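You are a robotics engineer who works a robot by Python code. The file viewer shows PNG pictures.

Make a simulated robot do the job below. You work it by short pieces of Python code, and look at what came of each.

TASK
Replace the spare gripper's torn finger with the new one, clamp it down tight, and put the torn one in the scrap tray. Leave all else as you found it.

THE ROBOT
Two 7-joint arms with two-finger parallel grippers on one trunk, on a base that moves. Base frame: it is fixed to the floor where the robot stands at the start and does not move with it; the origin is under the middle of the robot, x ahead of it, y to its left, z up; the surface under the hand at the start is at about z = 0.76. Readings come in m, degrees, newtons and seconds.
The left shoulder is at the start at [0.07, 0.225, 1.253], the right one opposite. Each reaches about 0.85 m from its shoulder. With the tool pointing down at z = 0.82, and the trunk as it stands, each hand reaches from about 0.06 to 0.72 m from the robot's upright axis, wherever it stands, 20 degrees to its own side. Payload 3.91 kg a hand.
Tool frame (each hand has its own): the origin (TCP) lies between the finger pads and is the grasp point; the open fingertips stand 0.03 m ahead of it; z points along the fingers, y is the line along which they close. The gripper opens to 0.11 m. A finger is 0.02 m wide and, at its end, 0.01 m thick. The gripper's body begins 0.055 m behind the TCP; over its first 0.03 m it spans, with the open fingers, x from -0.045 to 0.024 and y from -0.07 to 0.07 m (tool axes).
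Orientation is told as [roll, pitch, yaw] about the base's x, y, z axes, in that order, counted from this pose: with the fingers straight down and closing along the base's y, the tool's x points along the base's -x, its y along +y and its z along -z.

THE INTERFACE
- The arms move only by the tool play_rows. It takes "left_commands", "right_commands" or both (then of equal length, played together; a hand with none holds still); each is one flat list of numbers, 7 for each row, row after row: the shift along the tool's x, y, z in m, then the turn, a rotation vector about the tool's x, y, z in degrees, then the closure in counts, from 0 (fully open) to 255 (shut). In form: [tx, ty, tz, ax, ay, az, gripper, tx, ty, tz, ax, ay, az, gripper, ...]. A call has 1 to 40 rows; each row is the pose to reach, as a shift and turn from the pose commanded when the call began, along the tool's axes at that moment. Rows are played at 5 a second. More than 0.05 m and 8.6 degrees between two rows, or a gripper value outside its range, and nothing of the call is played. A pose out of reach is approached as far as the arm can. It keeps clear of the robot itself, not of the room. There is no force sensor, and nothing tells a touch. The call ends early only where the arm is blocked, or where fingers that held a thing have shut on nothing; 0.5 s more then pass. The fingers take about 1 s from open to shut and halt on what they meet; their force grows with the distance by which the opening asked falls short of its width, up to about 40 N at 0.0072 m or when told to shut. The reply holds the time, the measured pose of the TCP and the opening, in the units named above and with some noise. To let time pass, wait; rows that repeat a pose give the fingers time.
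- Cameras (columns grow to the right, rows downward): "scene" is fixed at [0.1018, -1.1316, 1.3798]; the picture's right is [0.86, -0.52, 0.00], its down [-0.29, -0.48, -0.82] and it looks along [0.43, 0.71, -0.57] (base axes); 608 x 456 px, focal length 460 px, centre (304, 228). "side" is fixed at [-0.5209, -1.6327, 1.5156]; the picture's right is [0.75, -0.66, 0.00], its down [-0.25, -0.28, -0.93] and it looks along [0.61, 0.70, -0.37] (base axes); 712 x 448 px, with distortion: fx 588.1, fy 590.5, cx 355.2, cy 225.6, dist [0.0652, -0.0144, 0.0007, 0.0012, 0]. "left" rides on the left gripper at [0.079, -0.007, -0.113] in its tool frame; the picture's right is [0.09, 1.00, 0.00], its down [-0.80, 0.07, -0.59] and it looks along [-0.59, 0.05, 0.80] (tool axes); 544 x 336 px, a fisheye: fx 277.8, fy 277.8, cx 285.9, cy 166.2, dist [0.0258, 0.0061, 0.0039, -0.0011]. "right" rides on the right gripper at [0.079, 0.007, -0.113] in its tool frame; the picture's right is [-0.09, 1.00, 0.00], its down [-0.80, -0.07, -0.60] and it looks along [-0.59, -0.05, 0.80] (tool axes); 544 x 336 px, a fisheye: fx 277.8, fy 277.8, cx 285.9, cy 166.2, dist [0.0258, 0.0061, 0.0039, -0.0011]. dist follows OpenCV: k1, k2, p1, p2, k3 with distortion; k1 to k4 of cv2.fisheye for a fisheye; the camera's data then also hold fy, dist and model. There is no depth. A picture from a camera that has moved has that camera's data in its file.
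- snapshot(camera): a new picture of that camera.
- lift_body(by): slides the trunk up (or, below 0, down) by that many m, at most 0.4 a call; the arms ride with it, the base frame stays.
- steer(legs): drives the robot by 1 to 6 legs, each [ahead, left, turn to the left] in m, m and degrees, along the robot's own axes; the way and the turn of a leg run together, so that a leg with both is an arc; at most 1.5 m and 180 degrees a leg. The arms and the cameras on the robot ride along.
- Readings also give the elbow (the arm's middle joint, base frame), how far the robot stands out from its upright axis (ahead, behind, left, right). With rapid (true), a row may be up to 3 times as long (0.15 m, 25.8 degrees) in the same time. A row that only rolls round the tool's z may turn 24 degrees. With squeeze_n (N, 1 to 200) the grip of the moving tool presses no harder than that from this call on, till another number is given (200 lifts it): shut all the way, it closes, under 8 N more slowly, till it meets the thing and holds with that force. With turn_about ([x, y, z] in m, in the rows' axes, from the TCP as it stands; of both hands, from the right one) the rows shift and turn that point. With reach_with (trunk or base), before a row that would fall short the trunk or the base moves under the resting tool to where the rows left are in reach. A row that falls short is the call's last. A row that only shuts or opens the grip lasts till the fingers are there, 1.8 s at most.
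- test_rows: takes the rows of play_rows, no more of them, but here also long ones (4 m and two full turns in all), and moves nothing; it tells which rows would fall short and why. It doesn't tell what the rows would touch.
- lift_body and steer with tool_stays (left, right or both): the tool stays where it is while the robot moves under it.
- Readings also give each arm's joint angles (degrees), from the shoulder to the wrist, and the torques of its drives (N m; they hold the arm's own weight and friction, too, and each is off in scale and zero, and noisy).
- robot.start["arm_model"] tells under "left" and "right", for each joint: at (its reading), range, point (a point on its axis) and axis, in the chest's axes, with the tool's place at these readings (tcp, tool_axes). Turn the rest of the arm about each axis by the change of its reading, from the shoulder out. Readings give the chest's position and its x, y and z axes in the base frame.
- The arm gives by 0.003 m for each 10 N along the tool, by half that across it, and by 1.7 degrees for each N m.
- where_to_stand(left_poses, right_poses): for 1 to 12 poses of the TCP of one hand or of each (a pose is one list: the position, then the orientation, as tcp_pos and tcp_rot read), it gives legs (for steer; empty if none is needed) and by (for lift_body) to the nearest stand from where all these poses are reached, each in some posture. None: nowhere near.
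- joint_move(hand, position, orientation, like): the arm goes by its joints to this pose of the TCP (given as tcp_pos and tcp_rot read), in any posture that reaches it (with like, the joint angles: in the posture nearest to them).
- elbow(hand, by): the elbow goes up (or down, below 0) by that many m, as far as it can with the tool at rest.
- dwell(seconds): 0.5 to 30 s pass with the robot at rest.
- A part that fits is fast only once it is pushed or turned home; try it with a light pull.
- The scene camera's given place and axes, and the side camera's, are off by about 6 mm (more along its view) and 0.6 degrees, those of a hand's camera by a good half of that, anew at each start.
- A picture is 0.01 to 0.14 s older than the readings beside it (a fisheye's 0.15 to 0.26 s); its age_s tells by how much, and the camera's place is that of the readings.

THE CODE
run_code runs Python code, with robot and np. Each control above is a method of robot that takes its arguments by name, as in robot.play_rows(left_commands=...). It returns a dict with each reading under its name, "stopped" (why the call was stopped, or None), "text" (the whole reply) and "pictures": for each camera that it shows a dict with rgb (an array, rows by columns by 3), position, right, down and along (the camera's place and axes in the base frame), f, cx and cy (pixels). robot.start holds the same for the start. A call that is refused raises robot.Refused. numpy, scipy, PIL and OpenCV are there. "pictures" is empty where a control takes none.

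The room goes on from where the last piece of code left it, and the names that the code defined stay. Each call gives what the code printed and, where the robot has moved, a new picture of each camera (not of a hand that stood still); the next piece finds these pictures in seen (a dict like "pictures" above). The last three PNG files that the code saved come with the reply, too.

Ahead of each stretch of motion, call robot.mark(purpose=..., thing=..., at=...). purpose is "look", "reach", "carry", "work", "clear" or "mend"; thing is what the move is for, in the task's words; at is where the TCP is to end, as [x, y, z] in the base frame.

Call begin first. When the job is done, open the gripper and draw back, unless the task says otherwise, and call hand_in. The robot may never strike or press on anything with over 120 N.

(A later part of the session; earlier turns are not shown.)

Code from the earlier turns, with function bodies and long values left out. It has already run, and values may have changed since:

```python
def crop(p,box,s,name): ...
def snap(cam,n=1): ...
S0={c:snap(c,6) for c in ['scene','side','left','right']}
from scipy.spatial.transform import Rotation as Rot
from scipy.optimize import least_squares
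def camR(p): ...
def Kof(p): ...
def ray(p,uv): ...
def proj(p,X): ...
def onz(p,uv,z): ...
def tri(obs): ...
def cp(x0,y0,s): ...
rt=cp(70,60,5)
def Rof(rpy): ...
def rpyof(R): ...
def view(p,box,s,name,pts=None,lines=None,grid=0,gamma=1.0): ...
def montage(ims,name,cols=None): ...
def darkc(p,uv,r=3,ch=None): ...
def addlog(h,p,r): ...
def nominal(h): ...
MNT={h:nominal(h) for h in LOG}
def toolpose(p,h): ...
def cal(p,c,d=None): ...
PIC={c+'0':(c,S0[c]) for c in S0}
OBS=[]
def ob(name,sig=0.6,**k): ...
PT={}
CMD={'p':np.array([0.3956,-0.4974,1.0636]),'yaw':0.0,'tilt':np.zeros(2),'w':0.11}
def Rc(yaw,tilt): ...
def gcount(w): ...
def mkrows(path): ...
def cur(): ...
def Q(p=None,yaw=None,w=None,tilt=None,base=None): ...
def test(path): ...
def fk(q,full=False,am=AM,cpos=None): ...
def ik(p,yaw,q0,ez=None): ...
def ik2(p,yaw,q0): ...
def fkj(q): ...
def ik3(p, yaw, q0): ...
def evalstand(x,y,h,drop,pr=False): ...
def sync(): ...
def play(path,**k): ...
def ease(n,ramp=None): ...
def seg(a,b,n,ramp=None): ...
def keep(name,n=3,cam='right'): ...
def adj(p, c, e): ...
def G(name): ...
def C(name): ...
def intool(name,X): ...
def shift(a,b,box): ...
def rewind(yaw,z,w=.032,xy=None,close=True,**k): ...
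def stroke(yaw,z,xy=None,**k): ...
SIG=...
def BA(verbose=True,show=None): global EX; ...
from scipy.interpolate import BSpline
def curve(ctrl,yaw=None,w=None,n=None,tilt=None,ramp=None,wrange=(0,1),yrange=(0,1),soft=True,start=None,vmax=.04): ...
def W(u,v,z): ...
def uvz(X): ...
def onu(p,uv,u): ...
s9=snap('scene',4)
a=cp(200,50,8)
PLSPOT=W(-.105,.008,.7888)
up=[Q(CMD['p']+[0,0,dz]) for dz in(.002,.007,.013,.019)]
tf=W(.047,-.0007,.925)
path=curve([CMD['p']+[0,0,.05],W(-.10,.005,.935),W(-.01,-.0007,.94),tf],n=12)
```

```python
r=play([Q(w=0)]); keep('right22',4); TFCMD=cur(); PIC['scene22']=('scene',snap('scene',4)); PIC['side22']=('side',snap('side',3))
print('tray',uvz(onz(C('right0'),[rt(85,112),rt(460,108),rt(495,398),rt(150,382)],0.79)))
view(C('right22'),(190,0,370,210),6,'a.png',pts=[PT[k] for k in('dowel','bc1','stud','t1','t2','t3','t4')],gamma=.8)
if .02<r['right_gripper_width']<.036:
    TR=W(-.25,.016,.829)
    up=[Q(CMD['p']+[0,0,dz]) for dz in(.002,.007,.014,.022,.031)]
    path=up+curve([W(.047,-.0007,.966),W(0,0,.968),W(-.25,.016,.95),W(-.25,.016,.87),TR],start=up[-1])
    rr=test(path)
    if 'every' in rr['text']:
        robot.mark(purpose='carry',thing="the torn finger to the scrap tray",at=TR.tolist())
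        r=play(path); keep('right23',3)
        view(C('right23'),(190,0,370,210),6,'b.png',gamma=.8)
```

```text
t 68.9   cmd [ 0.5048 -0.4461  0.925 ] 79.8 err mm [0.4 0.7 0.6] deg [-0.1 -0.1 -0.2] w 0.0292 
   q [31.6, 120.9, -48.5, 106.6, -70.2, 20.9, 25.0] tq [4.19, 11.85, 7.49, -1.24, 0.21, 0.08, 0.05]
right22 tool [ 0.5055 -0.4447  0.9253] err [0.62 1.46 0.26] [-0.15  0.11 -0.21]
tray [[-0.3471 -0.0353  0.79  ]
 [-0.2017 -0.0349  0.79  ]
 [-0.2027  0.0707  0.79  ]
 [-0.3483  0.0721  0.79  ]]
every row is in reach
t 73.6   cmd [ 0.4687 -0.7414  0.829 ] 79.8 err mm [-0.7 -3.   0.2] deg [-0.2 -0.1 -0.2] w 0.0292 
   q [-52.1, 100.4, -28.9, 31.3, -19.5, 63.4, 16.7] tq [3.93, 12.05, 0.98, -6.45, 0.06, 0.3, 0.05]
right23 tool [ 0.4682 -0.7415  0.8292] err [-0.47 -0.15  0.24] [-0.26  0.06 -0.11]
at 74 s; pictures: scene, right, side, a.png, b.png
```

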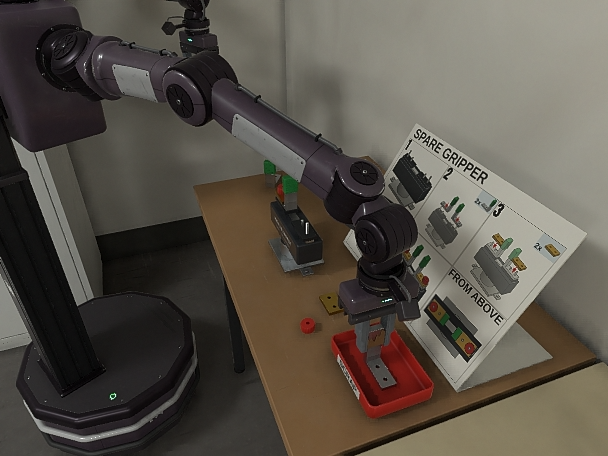

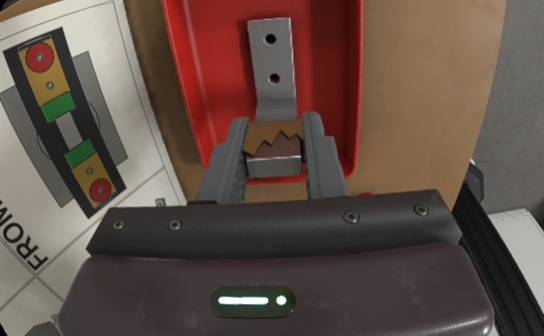

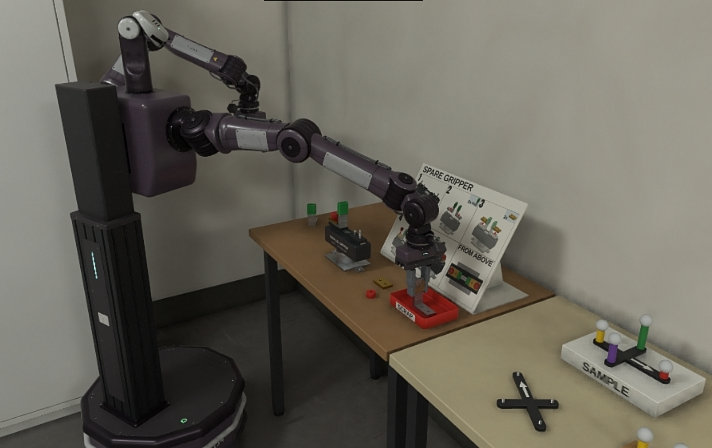

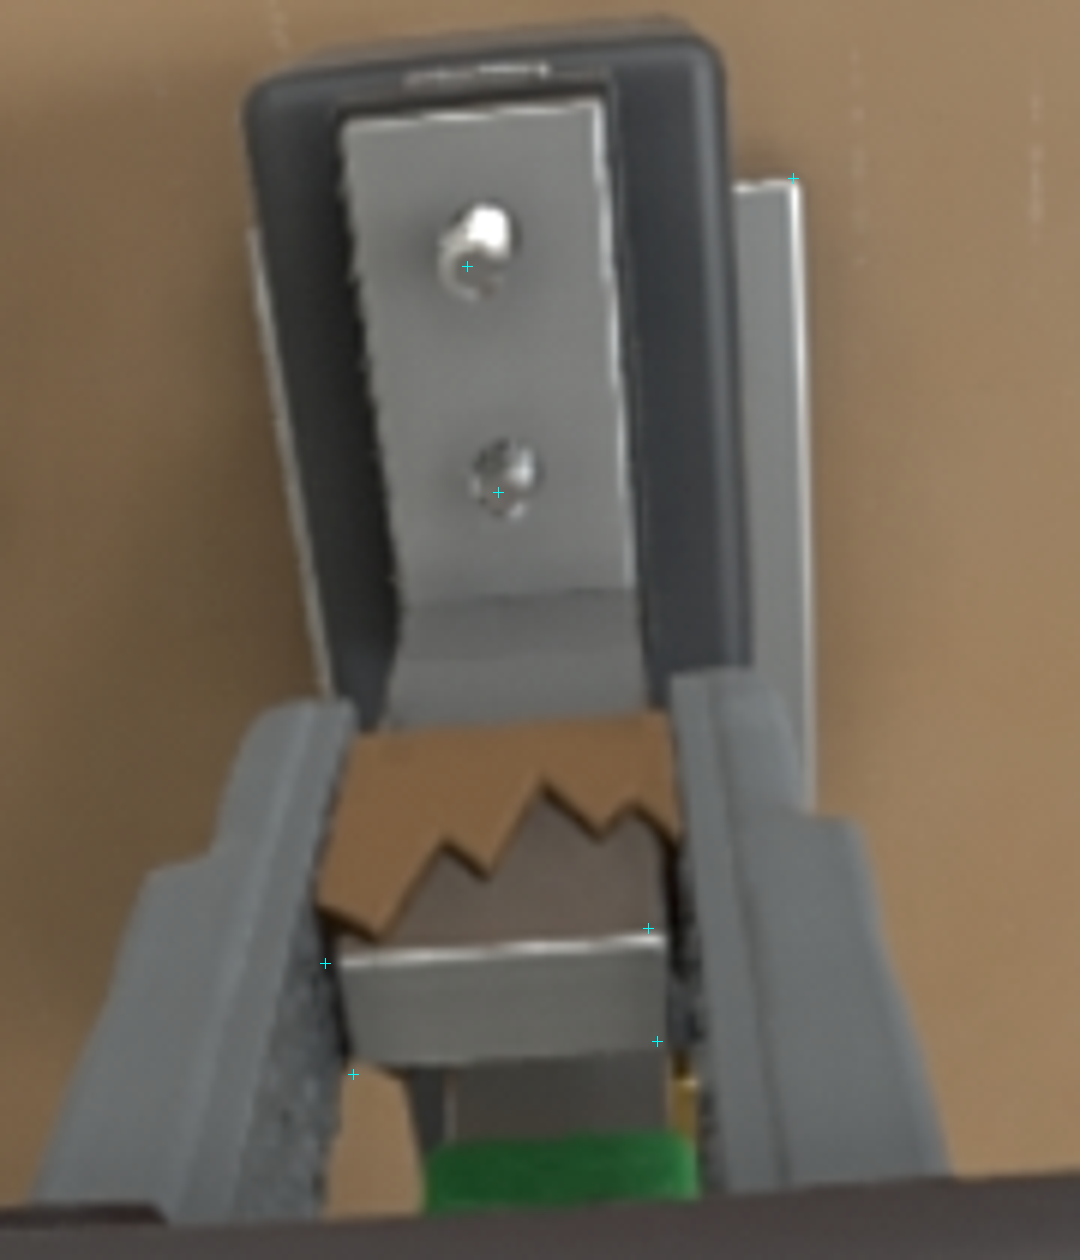

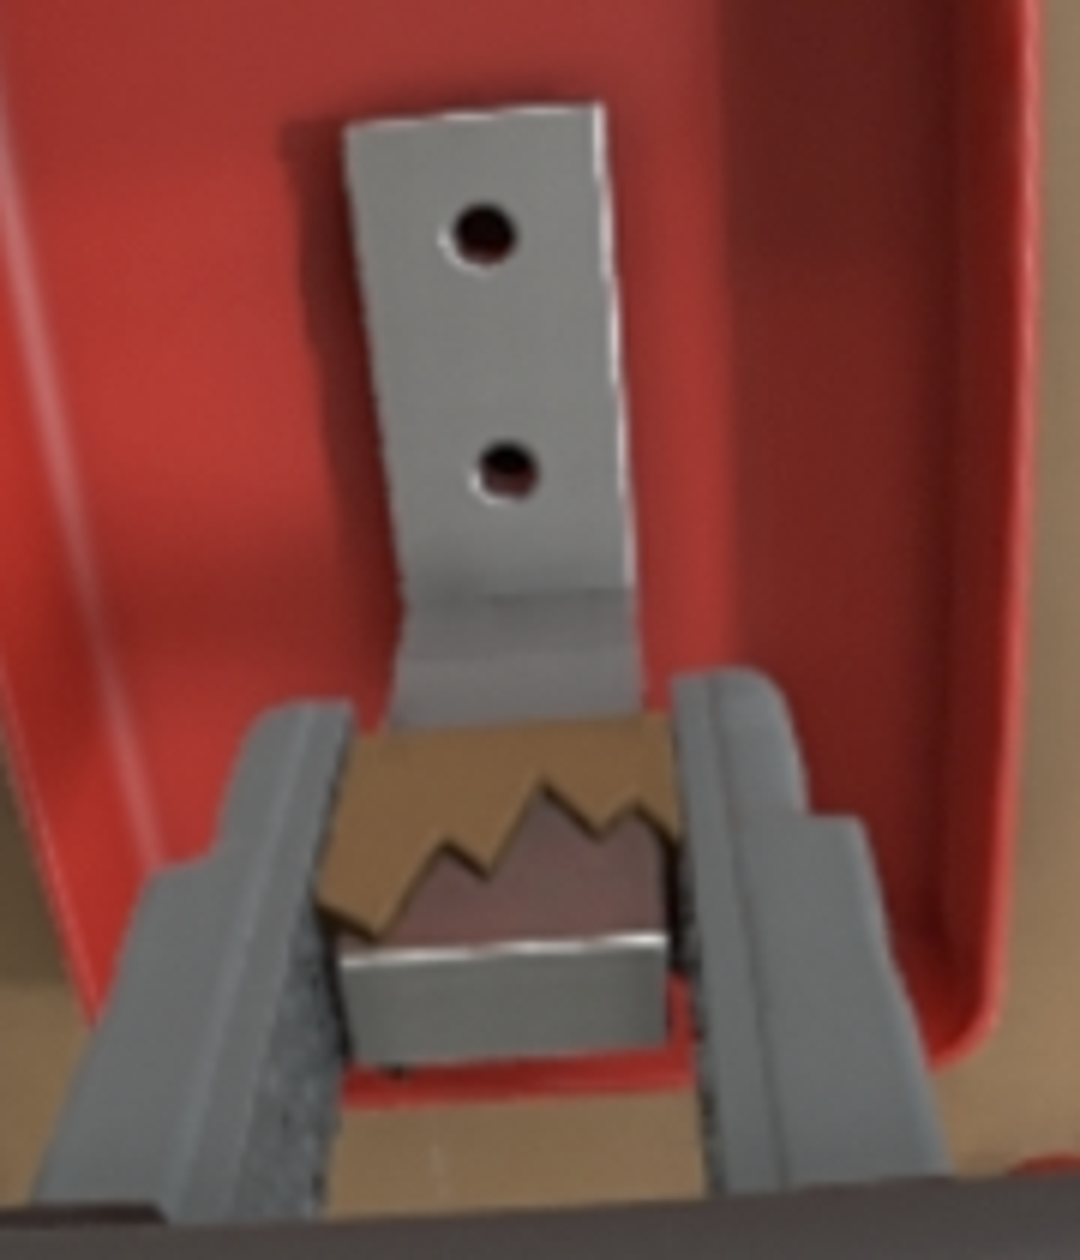

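```python
for k in('left0','left1','left2'):
    h=[onz(C(k),[o[2] for o in OBS if o[0]==k and o[1]==n][0],.768) for n in('h1','h2')]; d=h[1]-h[0]
    print(k,h,np.linalg.norm(d),np.degrees(np.arctan2(d[1],d[0])))
PIC['left3']=('left',snap('left',5))
view(C('left3'),(65,40,155,105),14,'a.png',gamma=.7)
PIC['scene23']=('scene',snap('scene',5))
view(C('scene23'),(250,150,330,245),11,'b.png',gamma=.7)
```

```text
left0 [array([ 0.6168, -0.1136,  0.768 ]), array([ 0.6352, -0.0935,  0.768 ])] 0.027279037051749336 47.42319276309294
left1 [array([ 0.6176, -0.1123,  0.768 ]), array([ 0.6358, -0.0936,  0.768 ])] 0.026115923284318738 45.79266874661964
left2 [array([ 0.6171, -0.1119,  0.768 ]), array([ 0.6356, -0.0935,  0.768 ])] 0.026191194374315767 44.8972207521277
at 74 s; pictures: a.png, b.png
```

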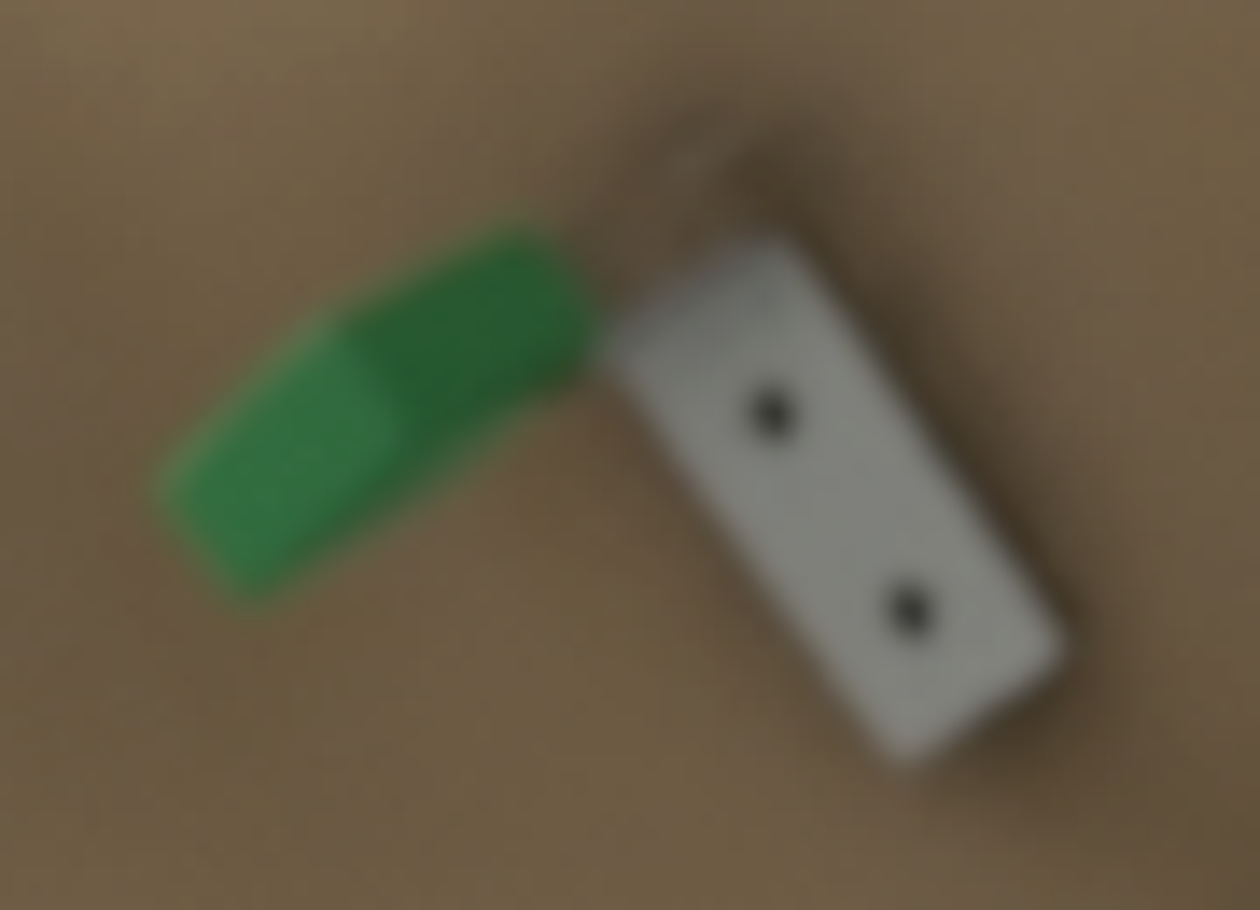

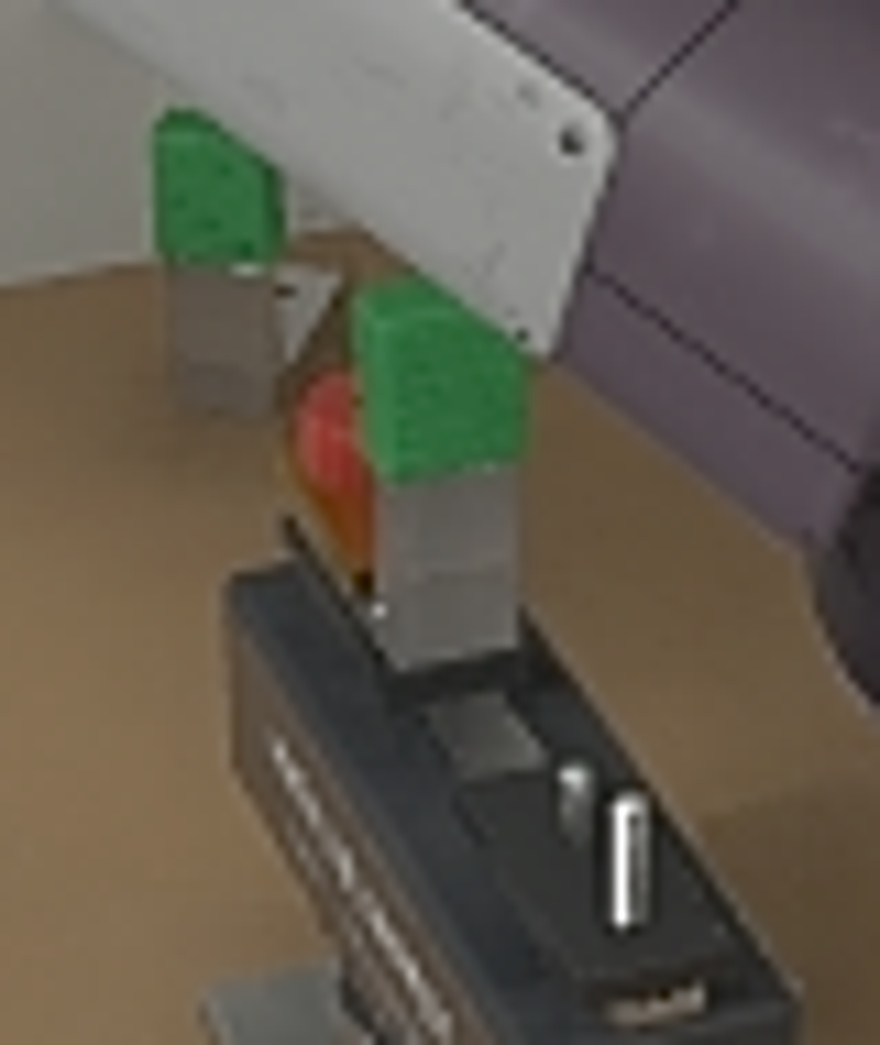

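```python
c=cp(65,40,14); X=onz(C('left3'),[c(787,228),c(1076,655),c(905,779),c(598,352)],.768); d=X[1]+X[2]-X[0]-X[3]; print(np.degrees(np.arctan2(d[1],d[0])))
th=45.8; dn=np.array([np.cos(np.radians(th)),np.sin(np.radians(th)),0]); NF=np.array([.6264,-.1030,0])-.034*dn; print(NF)
a=Q(w=.05)
path=curve([CMD['p']+[0,0,.07],W(-.2,0,.99),W(.05,0,1.0),NF+[-.01,-.04,.99],NF+[0,0,.88]],yaw=180+th,start=a,yrange=(.12,.92),soft='jerk',vmax=.07)
print(len(path),np.linalg.norm(np.diff(np.array(path)[:,:3],axis=0),axis=1).max())
def curve2(ctrl,yaw=None,w=None,start=None,vmax=.047,ramp=4,yrange=(0,1),wrange=(0,1),tilt=None,ramp0=None):
    # cruise profile with a soft ending, so that the hand camera's picture is not stale
    a=cur() if start is None else np.array(start); Pn=np.array([a[:3]]+[np.array(c,float) for c in ctrl]); k=min(2,len(Pn)-1)
    kn=np.r_[[0]*k,np.linspace(0,1,len(Pn)-k+1),[1]*k]; X=BSpline(kn,Pn,k)(np.linspace(0,1,600))
    L=np.r_[0,np.cumsum(np.linalg.norm(np.diff(X,axis=0),axis=1))]; b=Q(Pn[-1],yaw,w,tilt,base=a)
    for n in range(ramp+1,41):
        i=np.arange(n); v=np.minimum(np.minimum((i+.6)/(ramp0 or ramp),((n-i-.75)/ramp)**2),1); s=np.cumsum(v)/v.sum(); tt=(i+1)/n
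        i0,i1=int(round(yrange[0]*n)),min(n-1,int(round(yrange[1]*n))); sy=np.r_[np.zeros(i0),ease(i1-i0,min(3,max(1,(i1-i0)//3))),np.ones(n-i1)]
        sw=np.clip((tt-wrange[0])/(wrange[1]-wrange[0]),0,1)
        path=np.c_[np.array([np.interp(s*L[-1],L,X[:,j]) for j in range(3)]).T,a[3]+(b[3]-a[3])*sy,a[4]+(b[4]-a[4])*sw,a[5:]+(b[5:]-a[5:])*sy[:,None]]
        D=np.diff(np.r_[[a],path],axis=0)
        if np.linalg.norm(D[:,:3],axis=1).max()<vmax and np.linalg.norm(D[:,[3,5,6]],axis=1).max()<8.5: break
    return list(path)
path=curve2([CMD['p']+[0,0,.07],W(-.2,0,.99),W(.05,0,1.0),NF+[-.01,-.04,.99],NF+[0,0,.88]],yaw=180+th,start=a,yrange=(.1,.95))
print(len(path)); print(np.c_[uvz(np.array(path)[:,:3]),np.array(path)[:,3]].round(3))
rr=test(path)
if 'every' in rr['text']:
    robot.mark(purpose='clear',thing="the torn finger in the scrap tray",at=CMD['p'].tolist())
    r=play([a])
    robot.mark(purpose='reach',thing="the new finger",at=(NF+[0,0,.825]).tolist())
    r=play(path); keep('right24',3)
    view(C('right24'),(190,0,370,180),7,'a.png',gamma=.8)
```

```text
45.01299080162413
[ 0.6027 -0.1274  0.    ]
26 0.05653500745992203
24
[[ -0.25    0.016   0.835  79.8  ]
 [ -0.249   0.016   0.852  79.8  ]
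 [ -0.246   0.015   0.878  81.152]
 [ -0.238   0.012   0.914  85.207]
 [ -0.221   0.007   0.951  91.967]
 [ -0.189   0.003   0.975 100.078]
 [ -0.149   0.001   0.987 108.189]
 [ -0.109   0.      0.993 116.3  ]
 [ -0.068   0.      0.995 124.411]
 [ -0.027   0.001   0.997 132.522]
 [  0.014   0.002   0.997 140.633]
 [  0.055   0.005   0.997 148.744]
 [  0.096   0.008   0.997 156.856]
 [  0.137   0.012   0.997 164.967]
 [  0.178   0.016   0.996 173.078]
 [  0.218   0.021   0.993 181.189]
 [  0.258   0.026   0.986 189.3  ]
 [  0.297   0.031   0.972 197.411]
 [  0.331   0.035   0.95  205.522]
 [  0.358   0.037   0.919 213.633]
 [  0.371   0.039   0.896 220.393]
 [  0.377   0.039   0.884 224.448]
 [  0.378   0.039   0.88  225.8  ]
 [  0.378   0.039   0.88  225.8  ]]
every row is in reach
t 74.5   cmd [ 0.4687 -0.7414  0.829 ] 79.8 err mm [-2.  -2.6 -0.7] deg [ 0.2 -0.  -0.1] w 0.0503 
   q [-53.3, 100.1, -28.1, 30.7, -18.3, 64.1, 17.5] tq [4.4, 12.06, 0.35, -6.89, -0.03, 0.19, -0.08]
t 79.5   cmd [ 0.6027 -0.1274  0.88  ] 225.8 err mm [ 1.1  1.  -0.2] deg [ 0.   0.  -0.1] w 0.0503 
   q [-44.1, 135.9, 27.8, 111.3, -54.7, 19.8, -65.1] tq [13.84, 3.87, 6.52, -2.13, 0.02, 0.23, 0.14]
right24 tool [ 0.6056 -0.1264  0.8786] err [ 2.87  0.99 -1.41] [-0.04  0.05 -0.05]
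at 80 s; pictures: scene, right, side, a.png
```

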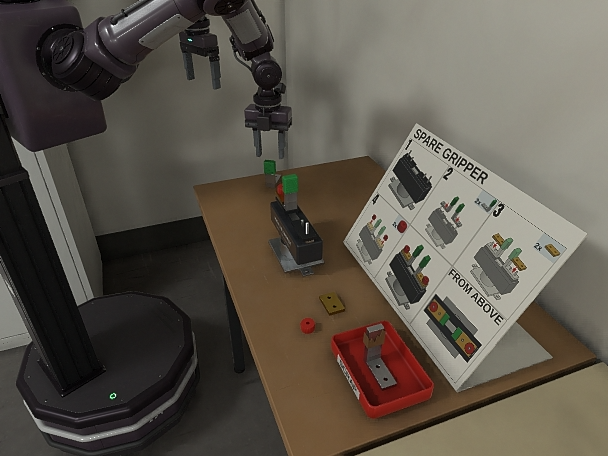

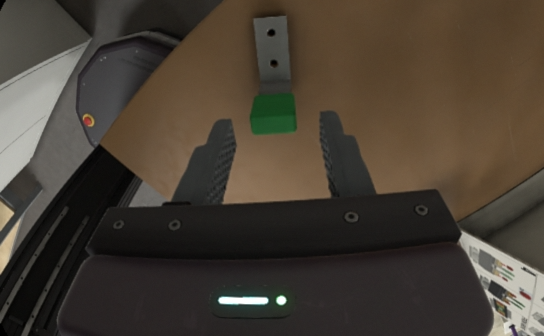

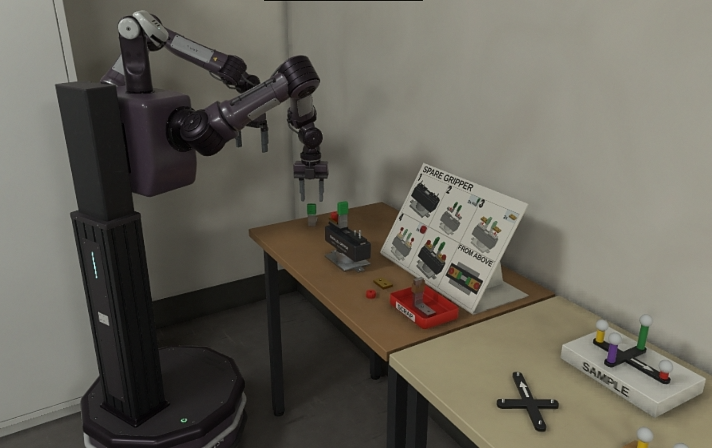

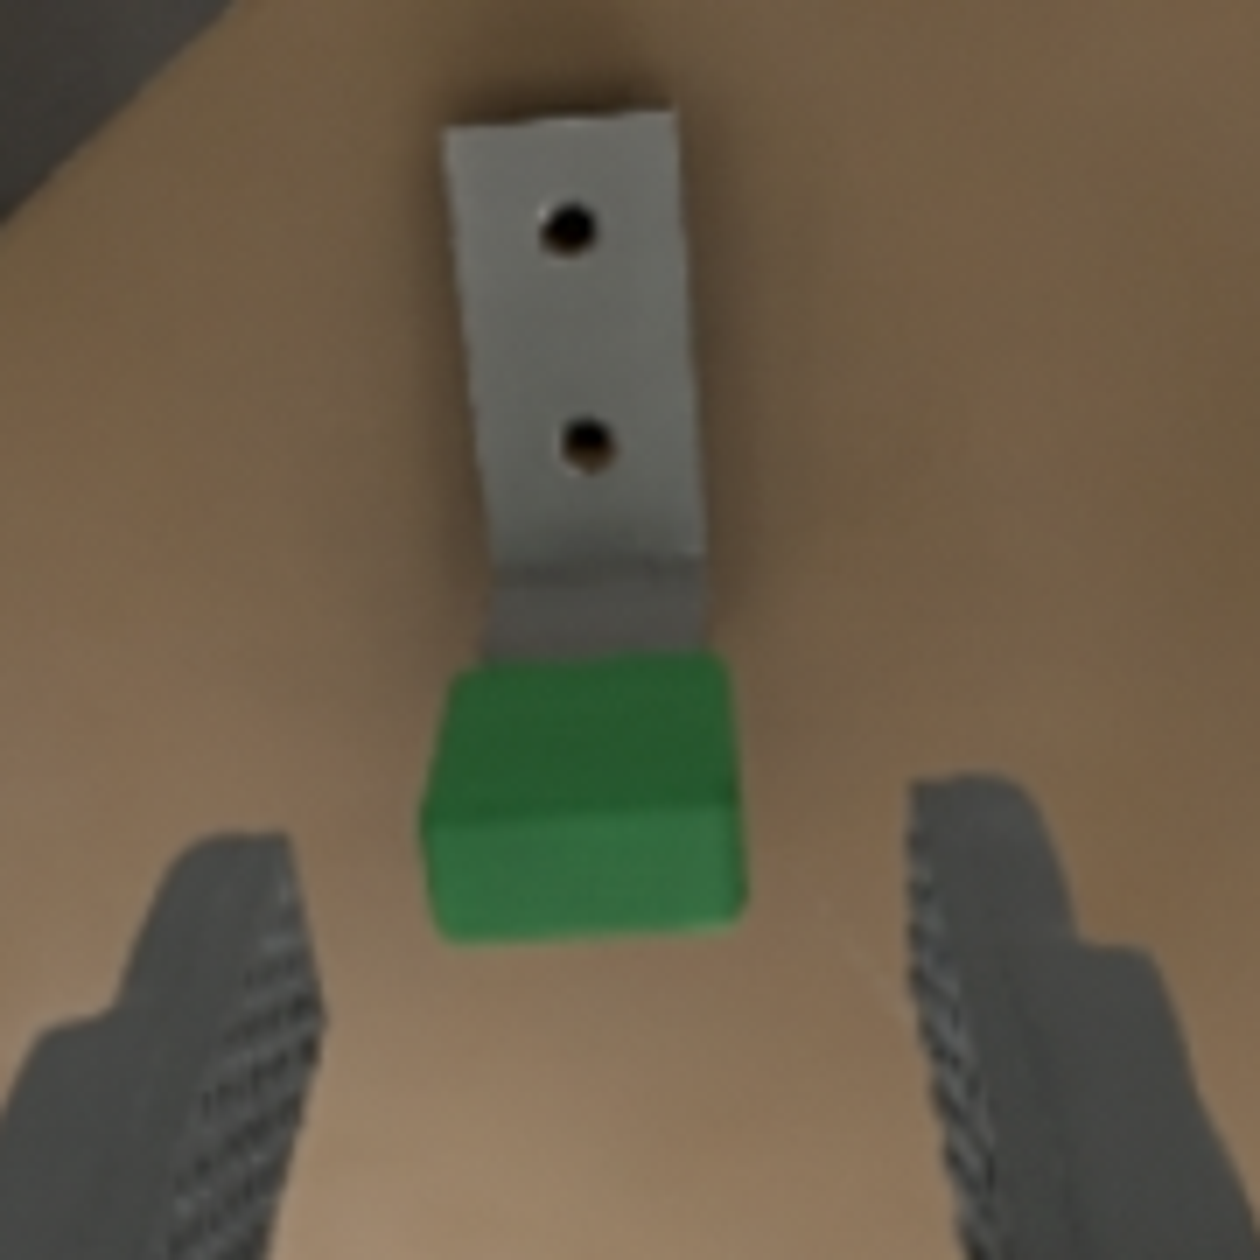

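```python
a=cp(190,0,6); SIG['right22']=[1.5,1.5,1.5,.12,.12,.12]
ob('bc1',.4,right22=a(802,181)); ob('stud',.4,right22=a(475,271)); ob('dowel',.6,right22=a(504,496))
ob('t1',.8,right22=a(665,934));ob('t4',.8,right22=a(338,958));ob('t2',.8,right22=a(667,1046));ob('t3',.8,right22=a(355,1069))
BA(show=['nut','dowel','stud'])
def TC():
    t,M=MNT['right']; q=dict(S0['right']); q['position']=t; q['right'],q['down'],q['along']=M.T
    return cal(q,'right')
# foot model in its own frame: x toward the toe (as tool x), z down; origin: stud hole at the top face
def fitpose(model,uv,x0,prior,sig=.35):
    q=TC(); model=np.array(model); uv=np.array(uv); x0=np.array(x0,float)
    f=lambda x:np.r_[((proj(q,x[:3]+Rot.from_rotvec(x[3:]).apply(model))-uv)/sig).ravel(),(x-x0)/prior]
    s=least_squares(f,x0,x_scale=1e-3); sd_=np.sqrt(np.diag(np.linalg.inv(s.jac.T@s.jac)))
    print('pose mm',(s.x[:3]*1e3).round(2),'deg',np.degrees(s.x[3:]).round(2),'+-',(sd_[:3]*1e3).round(2),np.degrees(sd_[3:]).round(2),'rms px',(np.sqrt(np.mean(s.fun[:-6]**2))*sig).round(2))
    return s.x
uv23=[a(483,236),a(506,471),a(344,126),a(605,102),a(636,587),a(404,604)]
M23=onz(TC(),uv23,.057); print(M23*1e3); print(intool('right22',PT['stud']),intool('right22',PT['dowel']))
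print(intool('right18',PT['stud']),intool('right18',PT['dowel']))
FM=M23-M23[0]
b=cp(190,0,7); uv24=[b(568,229),b(588,445),b(442,129),b(677,107),b(706,556),b(494,572)]
x24=fitpose(FM,uv24,[.047,0,.112,0,0,0],[1,1,.002,.003,.003,1])
```

```text
right [ 5.16  0.62 -3.62] [-0.32  0.27 -0.24] +- [0.29 0.53 1.04] [0.12 0.09 0.08]
extra [ 23.1991  25.5982  46.6311 -64.4808   1.1027  -0.1005  -0.2284] cost 74.79520703177964
dowel [ 0.5019 -0.4667  0.8742] [0.53 0.48 1.12]
nut [ 0.4973 -0.4922  0.8887] [0.51 0.47 1.07]
stud [ 0.4971 -0.4923  0.884 ] [0.55 0.68 1.59]
left0 [0.47 0.14 0.57] [ 0.01 -0.01  0.03] []
left1 [-0.74 -0.02 -0.11] [ 0.    0.02 -0.11] []
left2 [-0.    0.16 -0.37] [0.01 0.   0.  ] []
right0 [0.3  1.02 0.2 ] [ 0.09 -0.02  0.01] []
right17 [-0.91 -3.15 -0.19] [-0.05 -0.07 -0.18] []
right18 [ 0.01 -1.85  0.3 ] [ 0.03  0.   -0.01] []
right2 [1.02 0.7  0.71] [-0.01 -0.02 -0.  ] []
right22 [ 0.61 -0.26  0.04] [-0.03 -0.05  0.  ] []
right3 [-0.57 -0.03 -0.13] [-0.02  0.07  0.06] []
right4 [-0.88  0.    0.28] [-0.04 -0.03  0.03] []
right5 [-0.37 -0.65 -0.87] [-0.02  0.07 -2.46] []
[[ 48.5579   0.1652  57.    ]
 [ 22.6609  -0.079   57.    ]
 [ 61.5446 -12.4675  57.    ]
 [ 61.3409  13.5769  57.    ]
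 [  7.8449  12.9216  57.    ]
 [  8.0866 -13.0813  57.    ]]
[0.0481 0.0003 0.0414] [0.022  0.0001 0.0511]
[0.0144 0.0004 0.0123] [-0.0118  0.0002  0.022 ]
pose mm [ 44.35  -2.5  108.91] deg [ 0.   -0.03  0.09] +- [0.23 0.14 0.95] [0.17 0.17 0.26] rms px 0.17
at 80 s; pictures: none, as the robot has not moved
```

```python
tg=CMD['p']+Rc(CMD['yaw'],CMD['tilt'])@np.array([-.0041,-.0027,.053])
path=curve2([tg+[0,0,.03],tg],w=.042,ramp=3,vmax=.022); path.append(Q(w=0,base=path[-1])); print(len(path))
r=play(path); keep('right25',4)
view(C('right25'),(190,0,370,210),6,'a.png',gamma=.7)
```

```text
6
t 82.0   cmd [ 0.5979 -0.1284  0.827 ] 225.8 err mm [ 0.2  0.1 -0.2] deg [-0.1 -0.1 -0.1] w 0.0293 
   q [-51.6, 136.7, 26.6, 110.3, -49.2, 14.0, -64.2] tq [14.72, 2.73, 6.33, -1.39, 0.07, 0.14, 0.07]
right25 tool [ 0.5998 -0.1293  0.826 ] err [ 1.88 -0.89 -0.95] [-0.17  0.1  -0.15]
at 82 s; pictures: scene, right, side, a.png
```

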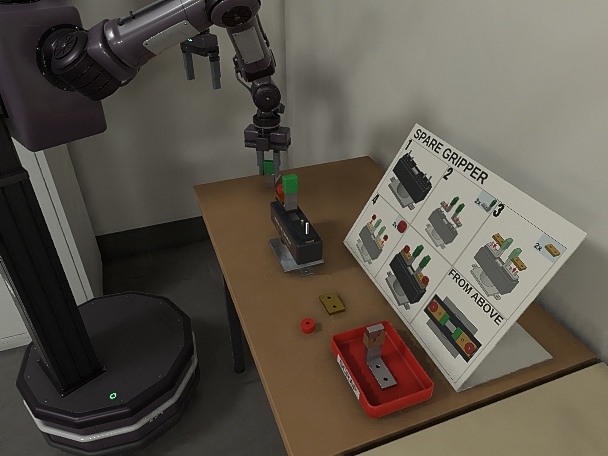

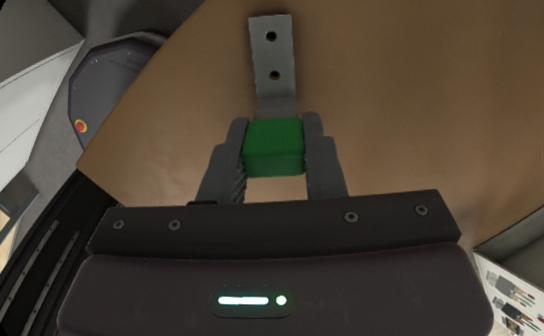

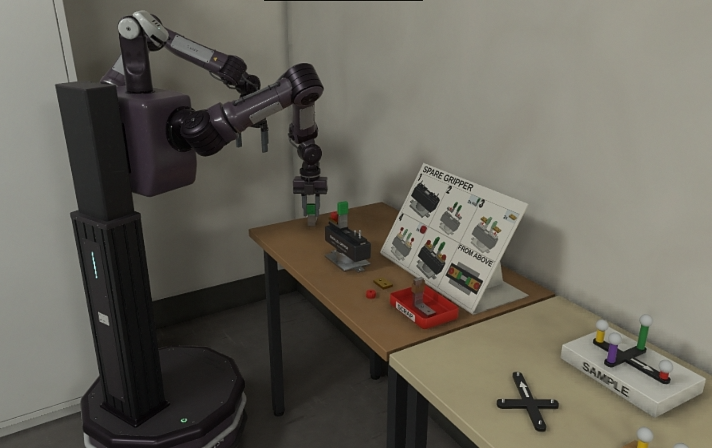

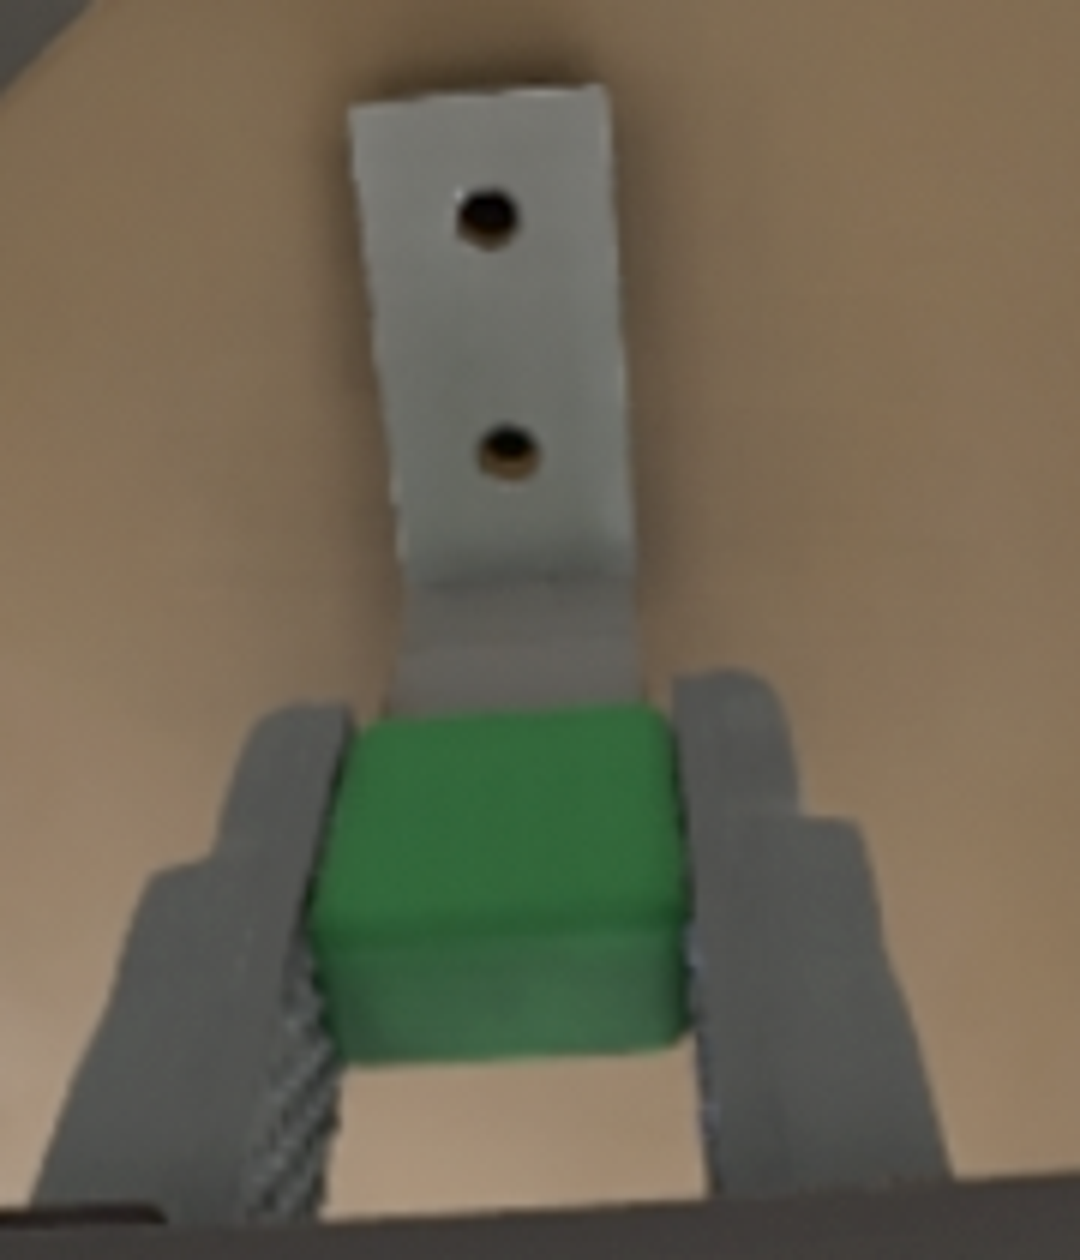

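```python
a=cp(190,0,6); uv25=[a(488,219),a(508,454),a(349,107),a(608,85),a(637,573),a(406,589)]
x25=fitpose(FM,uv25,[.048,0,.058,0,0,0],[1,1,.001,.003,.003,1])
print(uvz(TFCMD[:3]),uvz(toolpose(G('right22'),'right')[0]))
HV=W(.047+x25[0]-M23[0,0],-.0003,.957)
path=curve2([CMD['p']+[0,0,.06],W(.28,.03,1.025),W(.055,0,1.04),HV+[0,0,.05],HV],yaw=79.8,yrange=(.05,.88))
print(len(path)); print(np.c_[uvz(np.array(path)[:,:3]),np.array(path)[:,3]].round(3))
rr=test(path)
```

```text
pose mm [50.22  0.69 57.55] deg [-0.   -0.03  0.3 ] +- [0.16 0.11 0.55] [0.17 0.17 0.21] rms px 0.15
[ 0.047  -0.0007  0.925 ] [0.0484 0.0003 0.9253]
25
[[  0.376   0.035   0.831 225.8  ]
 [  0.376   0.035   0.841 224.448]
 [  0.373   0.034   0.857 220.393]
 [  0.368   0.034   0.879 213.633]
 [  0.359   0.034   0.903 205.522]
 [  0.347   0.033   0.926 197.411]
 [  0.334   0.033   0.947 189.3  ]
 [  0.319   0.032   0.968 181.189]
 [  0.301   0.03    0.986 173.078]
 [  0.281   0.029   1.    164.967]
 [  0.258   0.026   1.012 156.856]
 [  0.235   0.024   1.021 148.744]
 [  0.21    0.021   1.027 140.633]
 [  0.185   0.017   1.031 132.522]
 [  0.16    0.014   1.033 124.411]
 [  0.135   0.011   1.034 116.3  ]
 [  0.11    0.007   1.035 108.189]
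 [  0.085   0.004   1.034 100.078]
 [  0.06    0.001   1.03   91.967]
 [  0.05   -0.      1.01   85.207]
 [  0.049  -0.      0.984  81.152]
 [  0.049  -0.      0.968  79.8  ]
 [  0.049  -0.      0.96   79.8  ]
 [  0.049  -0.      0.957  79.8  ]
 [  0.049  -0.      0.957  79.8  ]]
every row is in reach
at 82 s; pictures: scene, side
```

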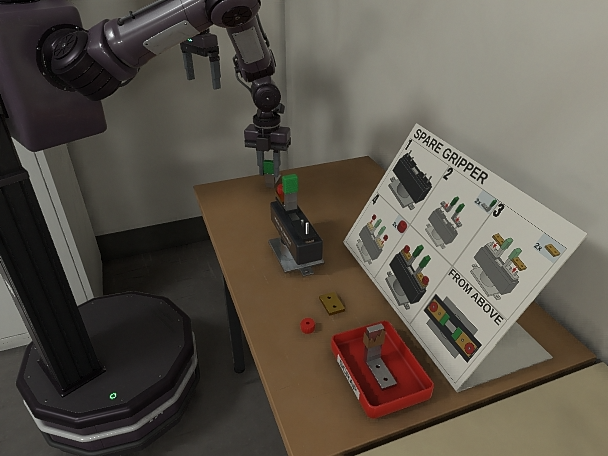

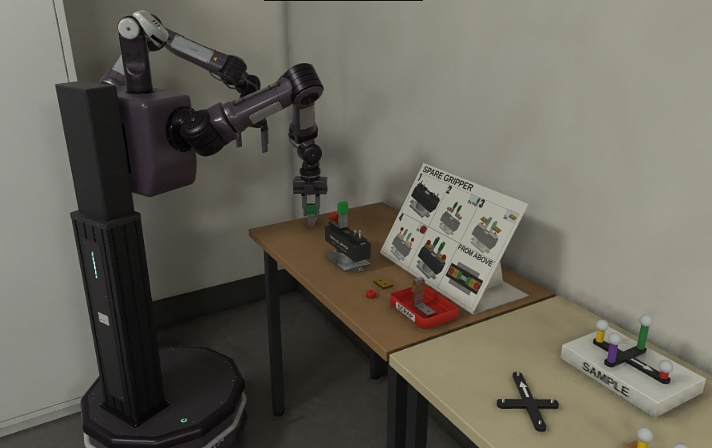

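```python
robot.mark(purpose='carry',thing="the new finger onto the spare gripper's pins",at=(HV-[0,0,.032]).tolist())
r=play(path); keep('right26',4); PIC['scene26']=('scene',snap('scene',4)); PIC['side26']=('side',snap('side',3))
montage([view(C(k),(150,0,350,150),4,None,pts=[PT[k] for k in('dowel','bc1','stud','boardBL','bline')],gamma=.7) for k in('right22','right26')],'b.png')
view(C('right26'),(190,0,370,150),7,'a.png',pts=[PT[k] for k in('dowel','bc1','stud')],gamma=.7)
view(C('scene26'),(265,160,335,250),11,'c.png',gamma=.7)
```

```text
t 87.2   cmd [ 0.5055 -0.4446  0.957 ] 79.8 err mm [-0.7 -0.1  0.6] deg [-0.2  0.1 -0.2] w 0.0293 
   q [26.5, 126.4, -43.5, 106.9, -68.8, 27.1, 25.7] tq [3.39, 11.29, 7.93, -2.06, -0.01, 0.09, 0.05]
right26 tool [ 0.5077 -0.4435  0.9563] err [ 2.13  1.06 -0.72] [-0.02 -0.02 -0.17]
at 87 s; pictures: scene, right, side, b.png, a.png, c.png
```

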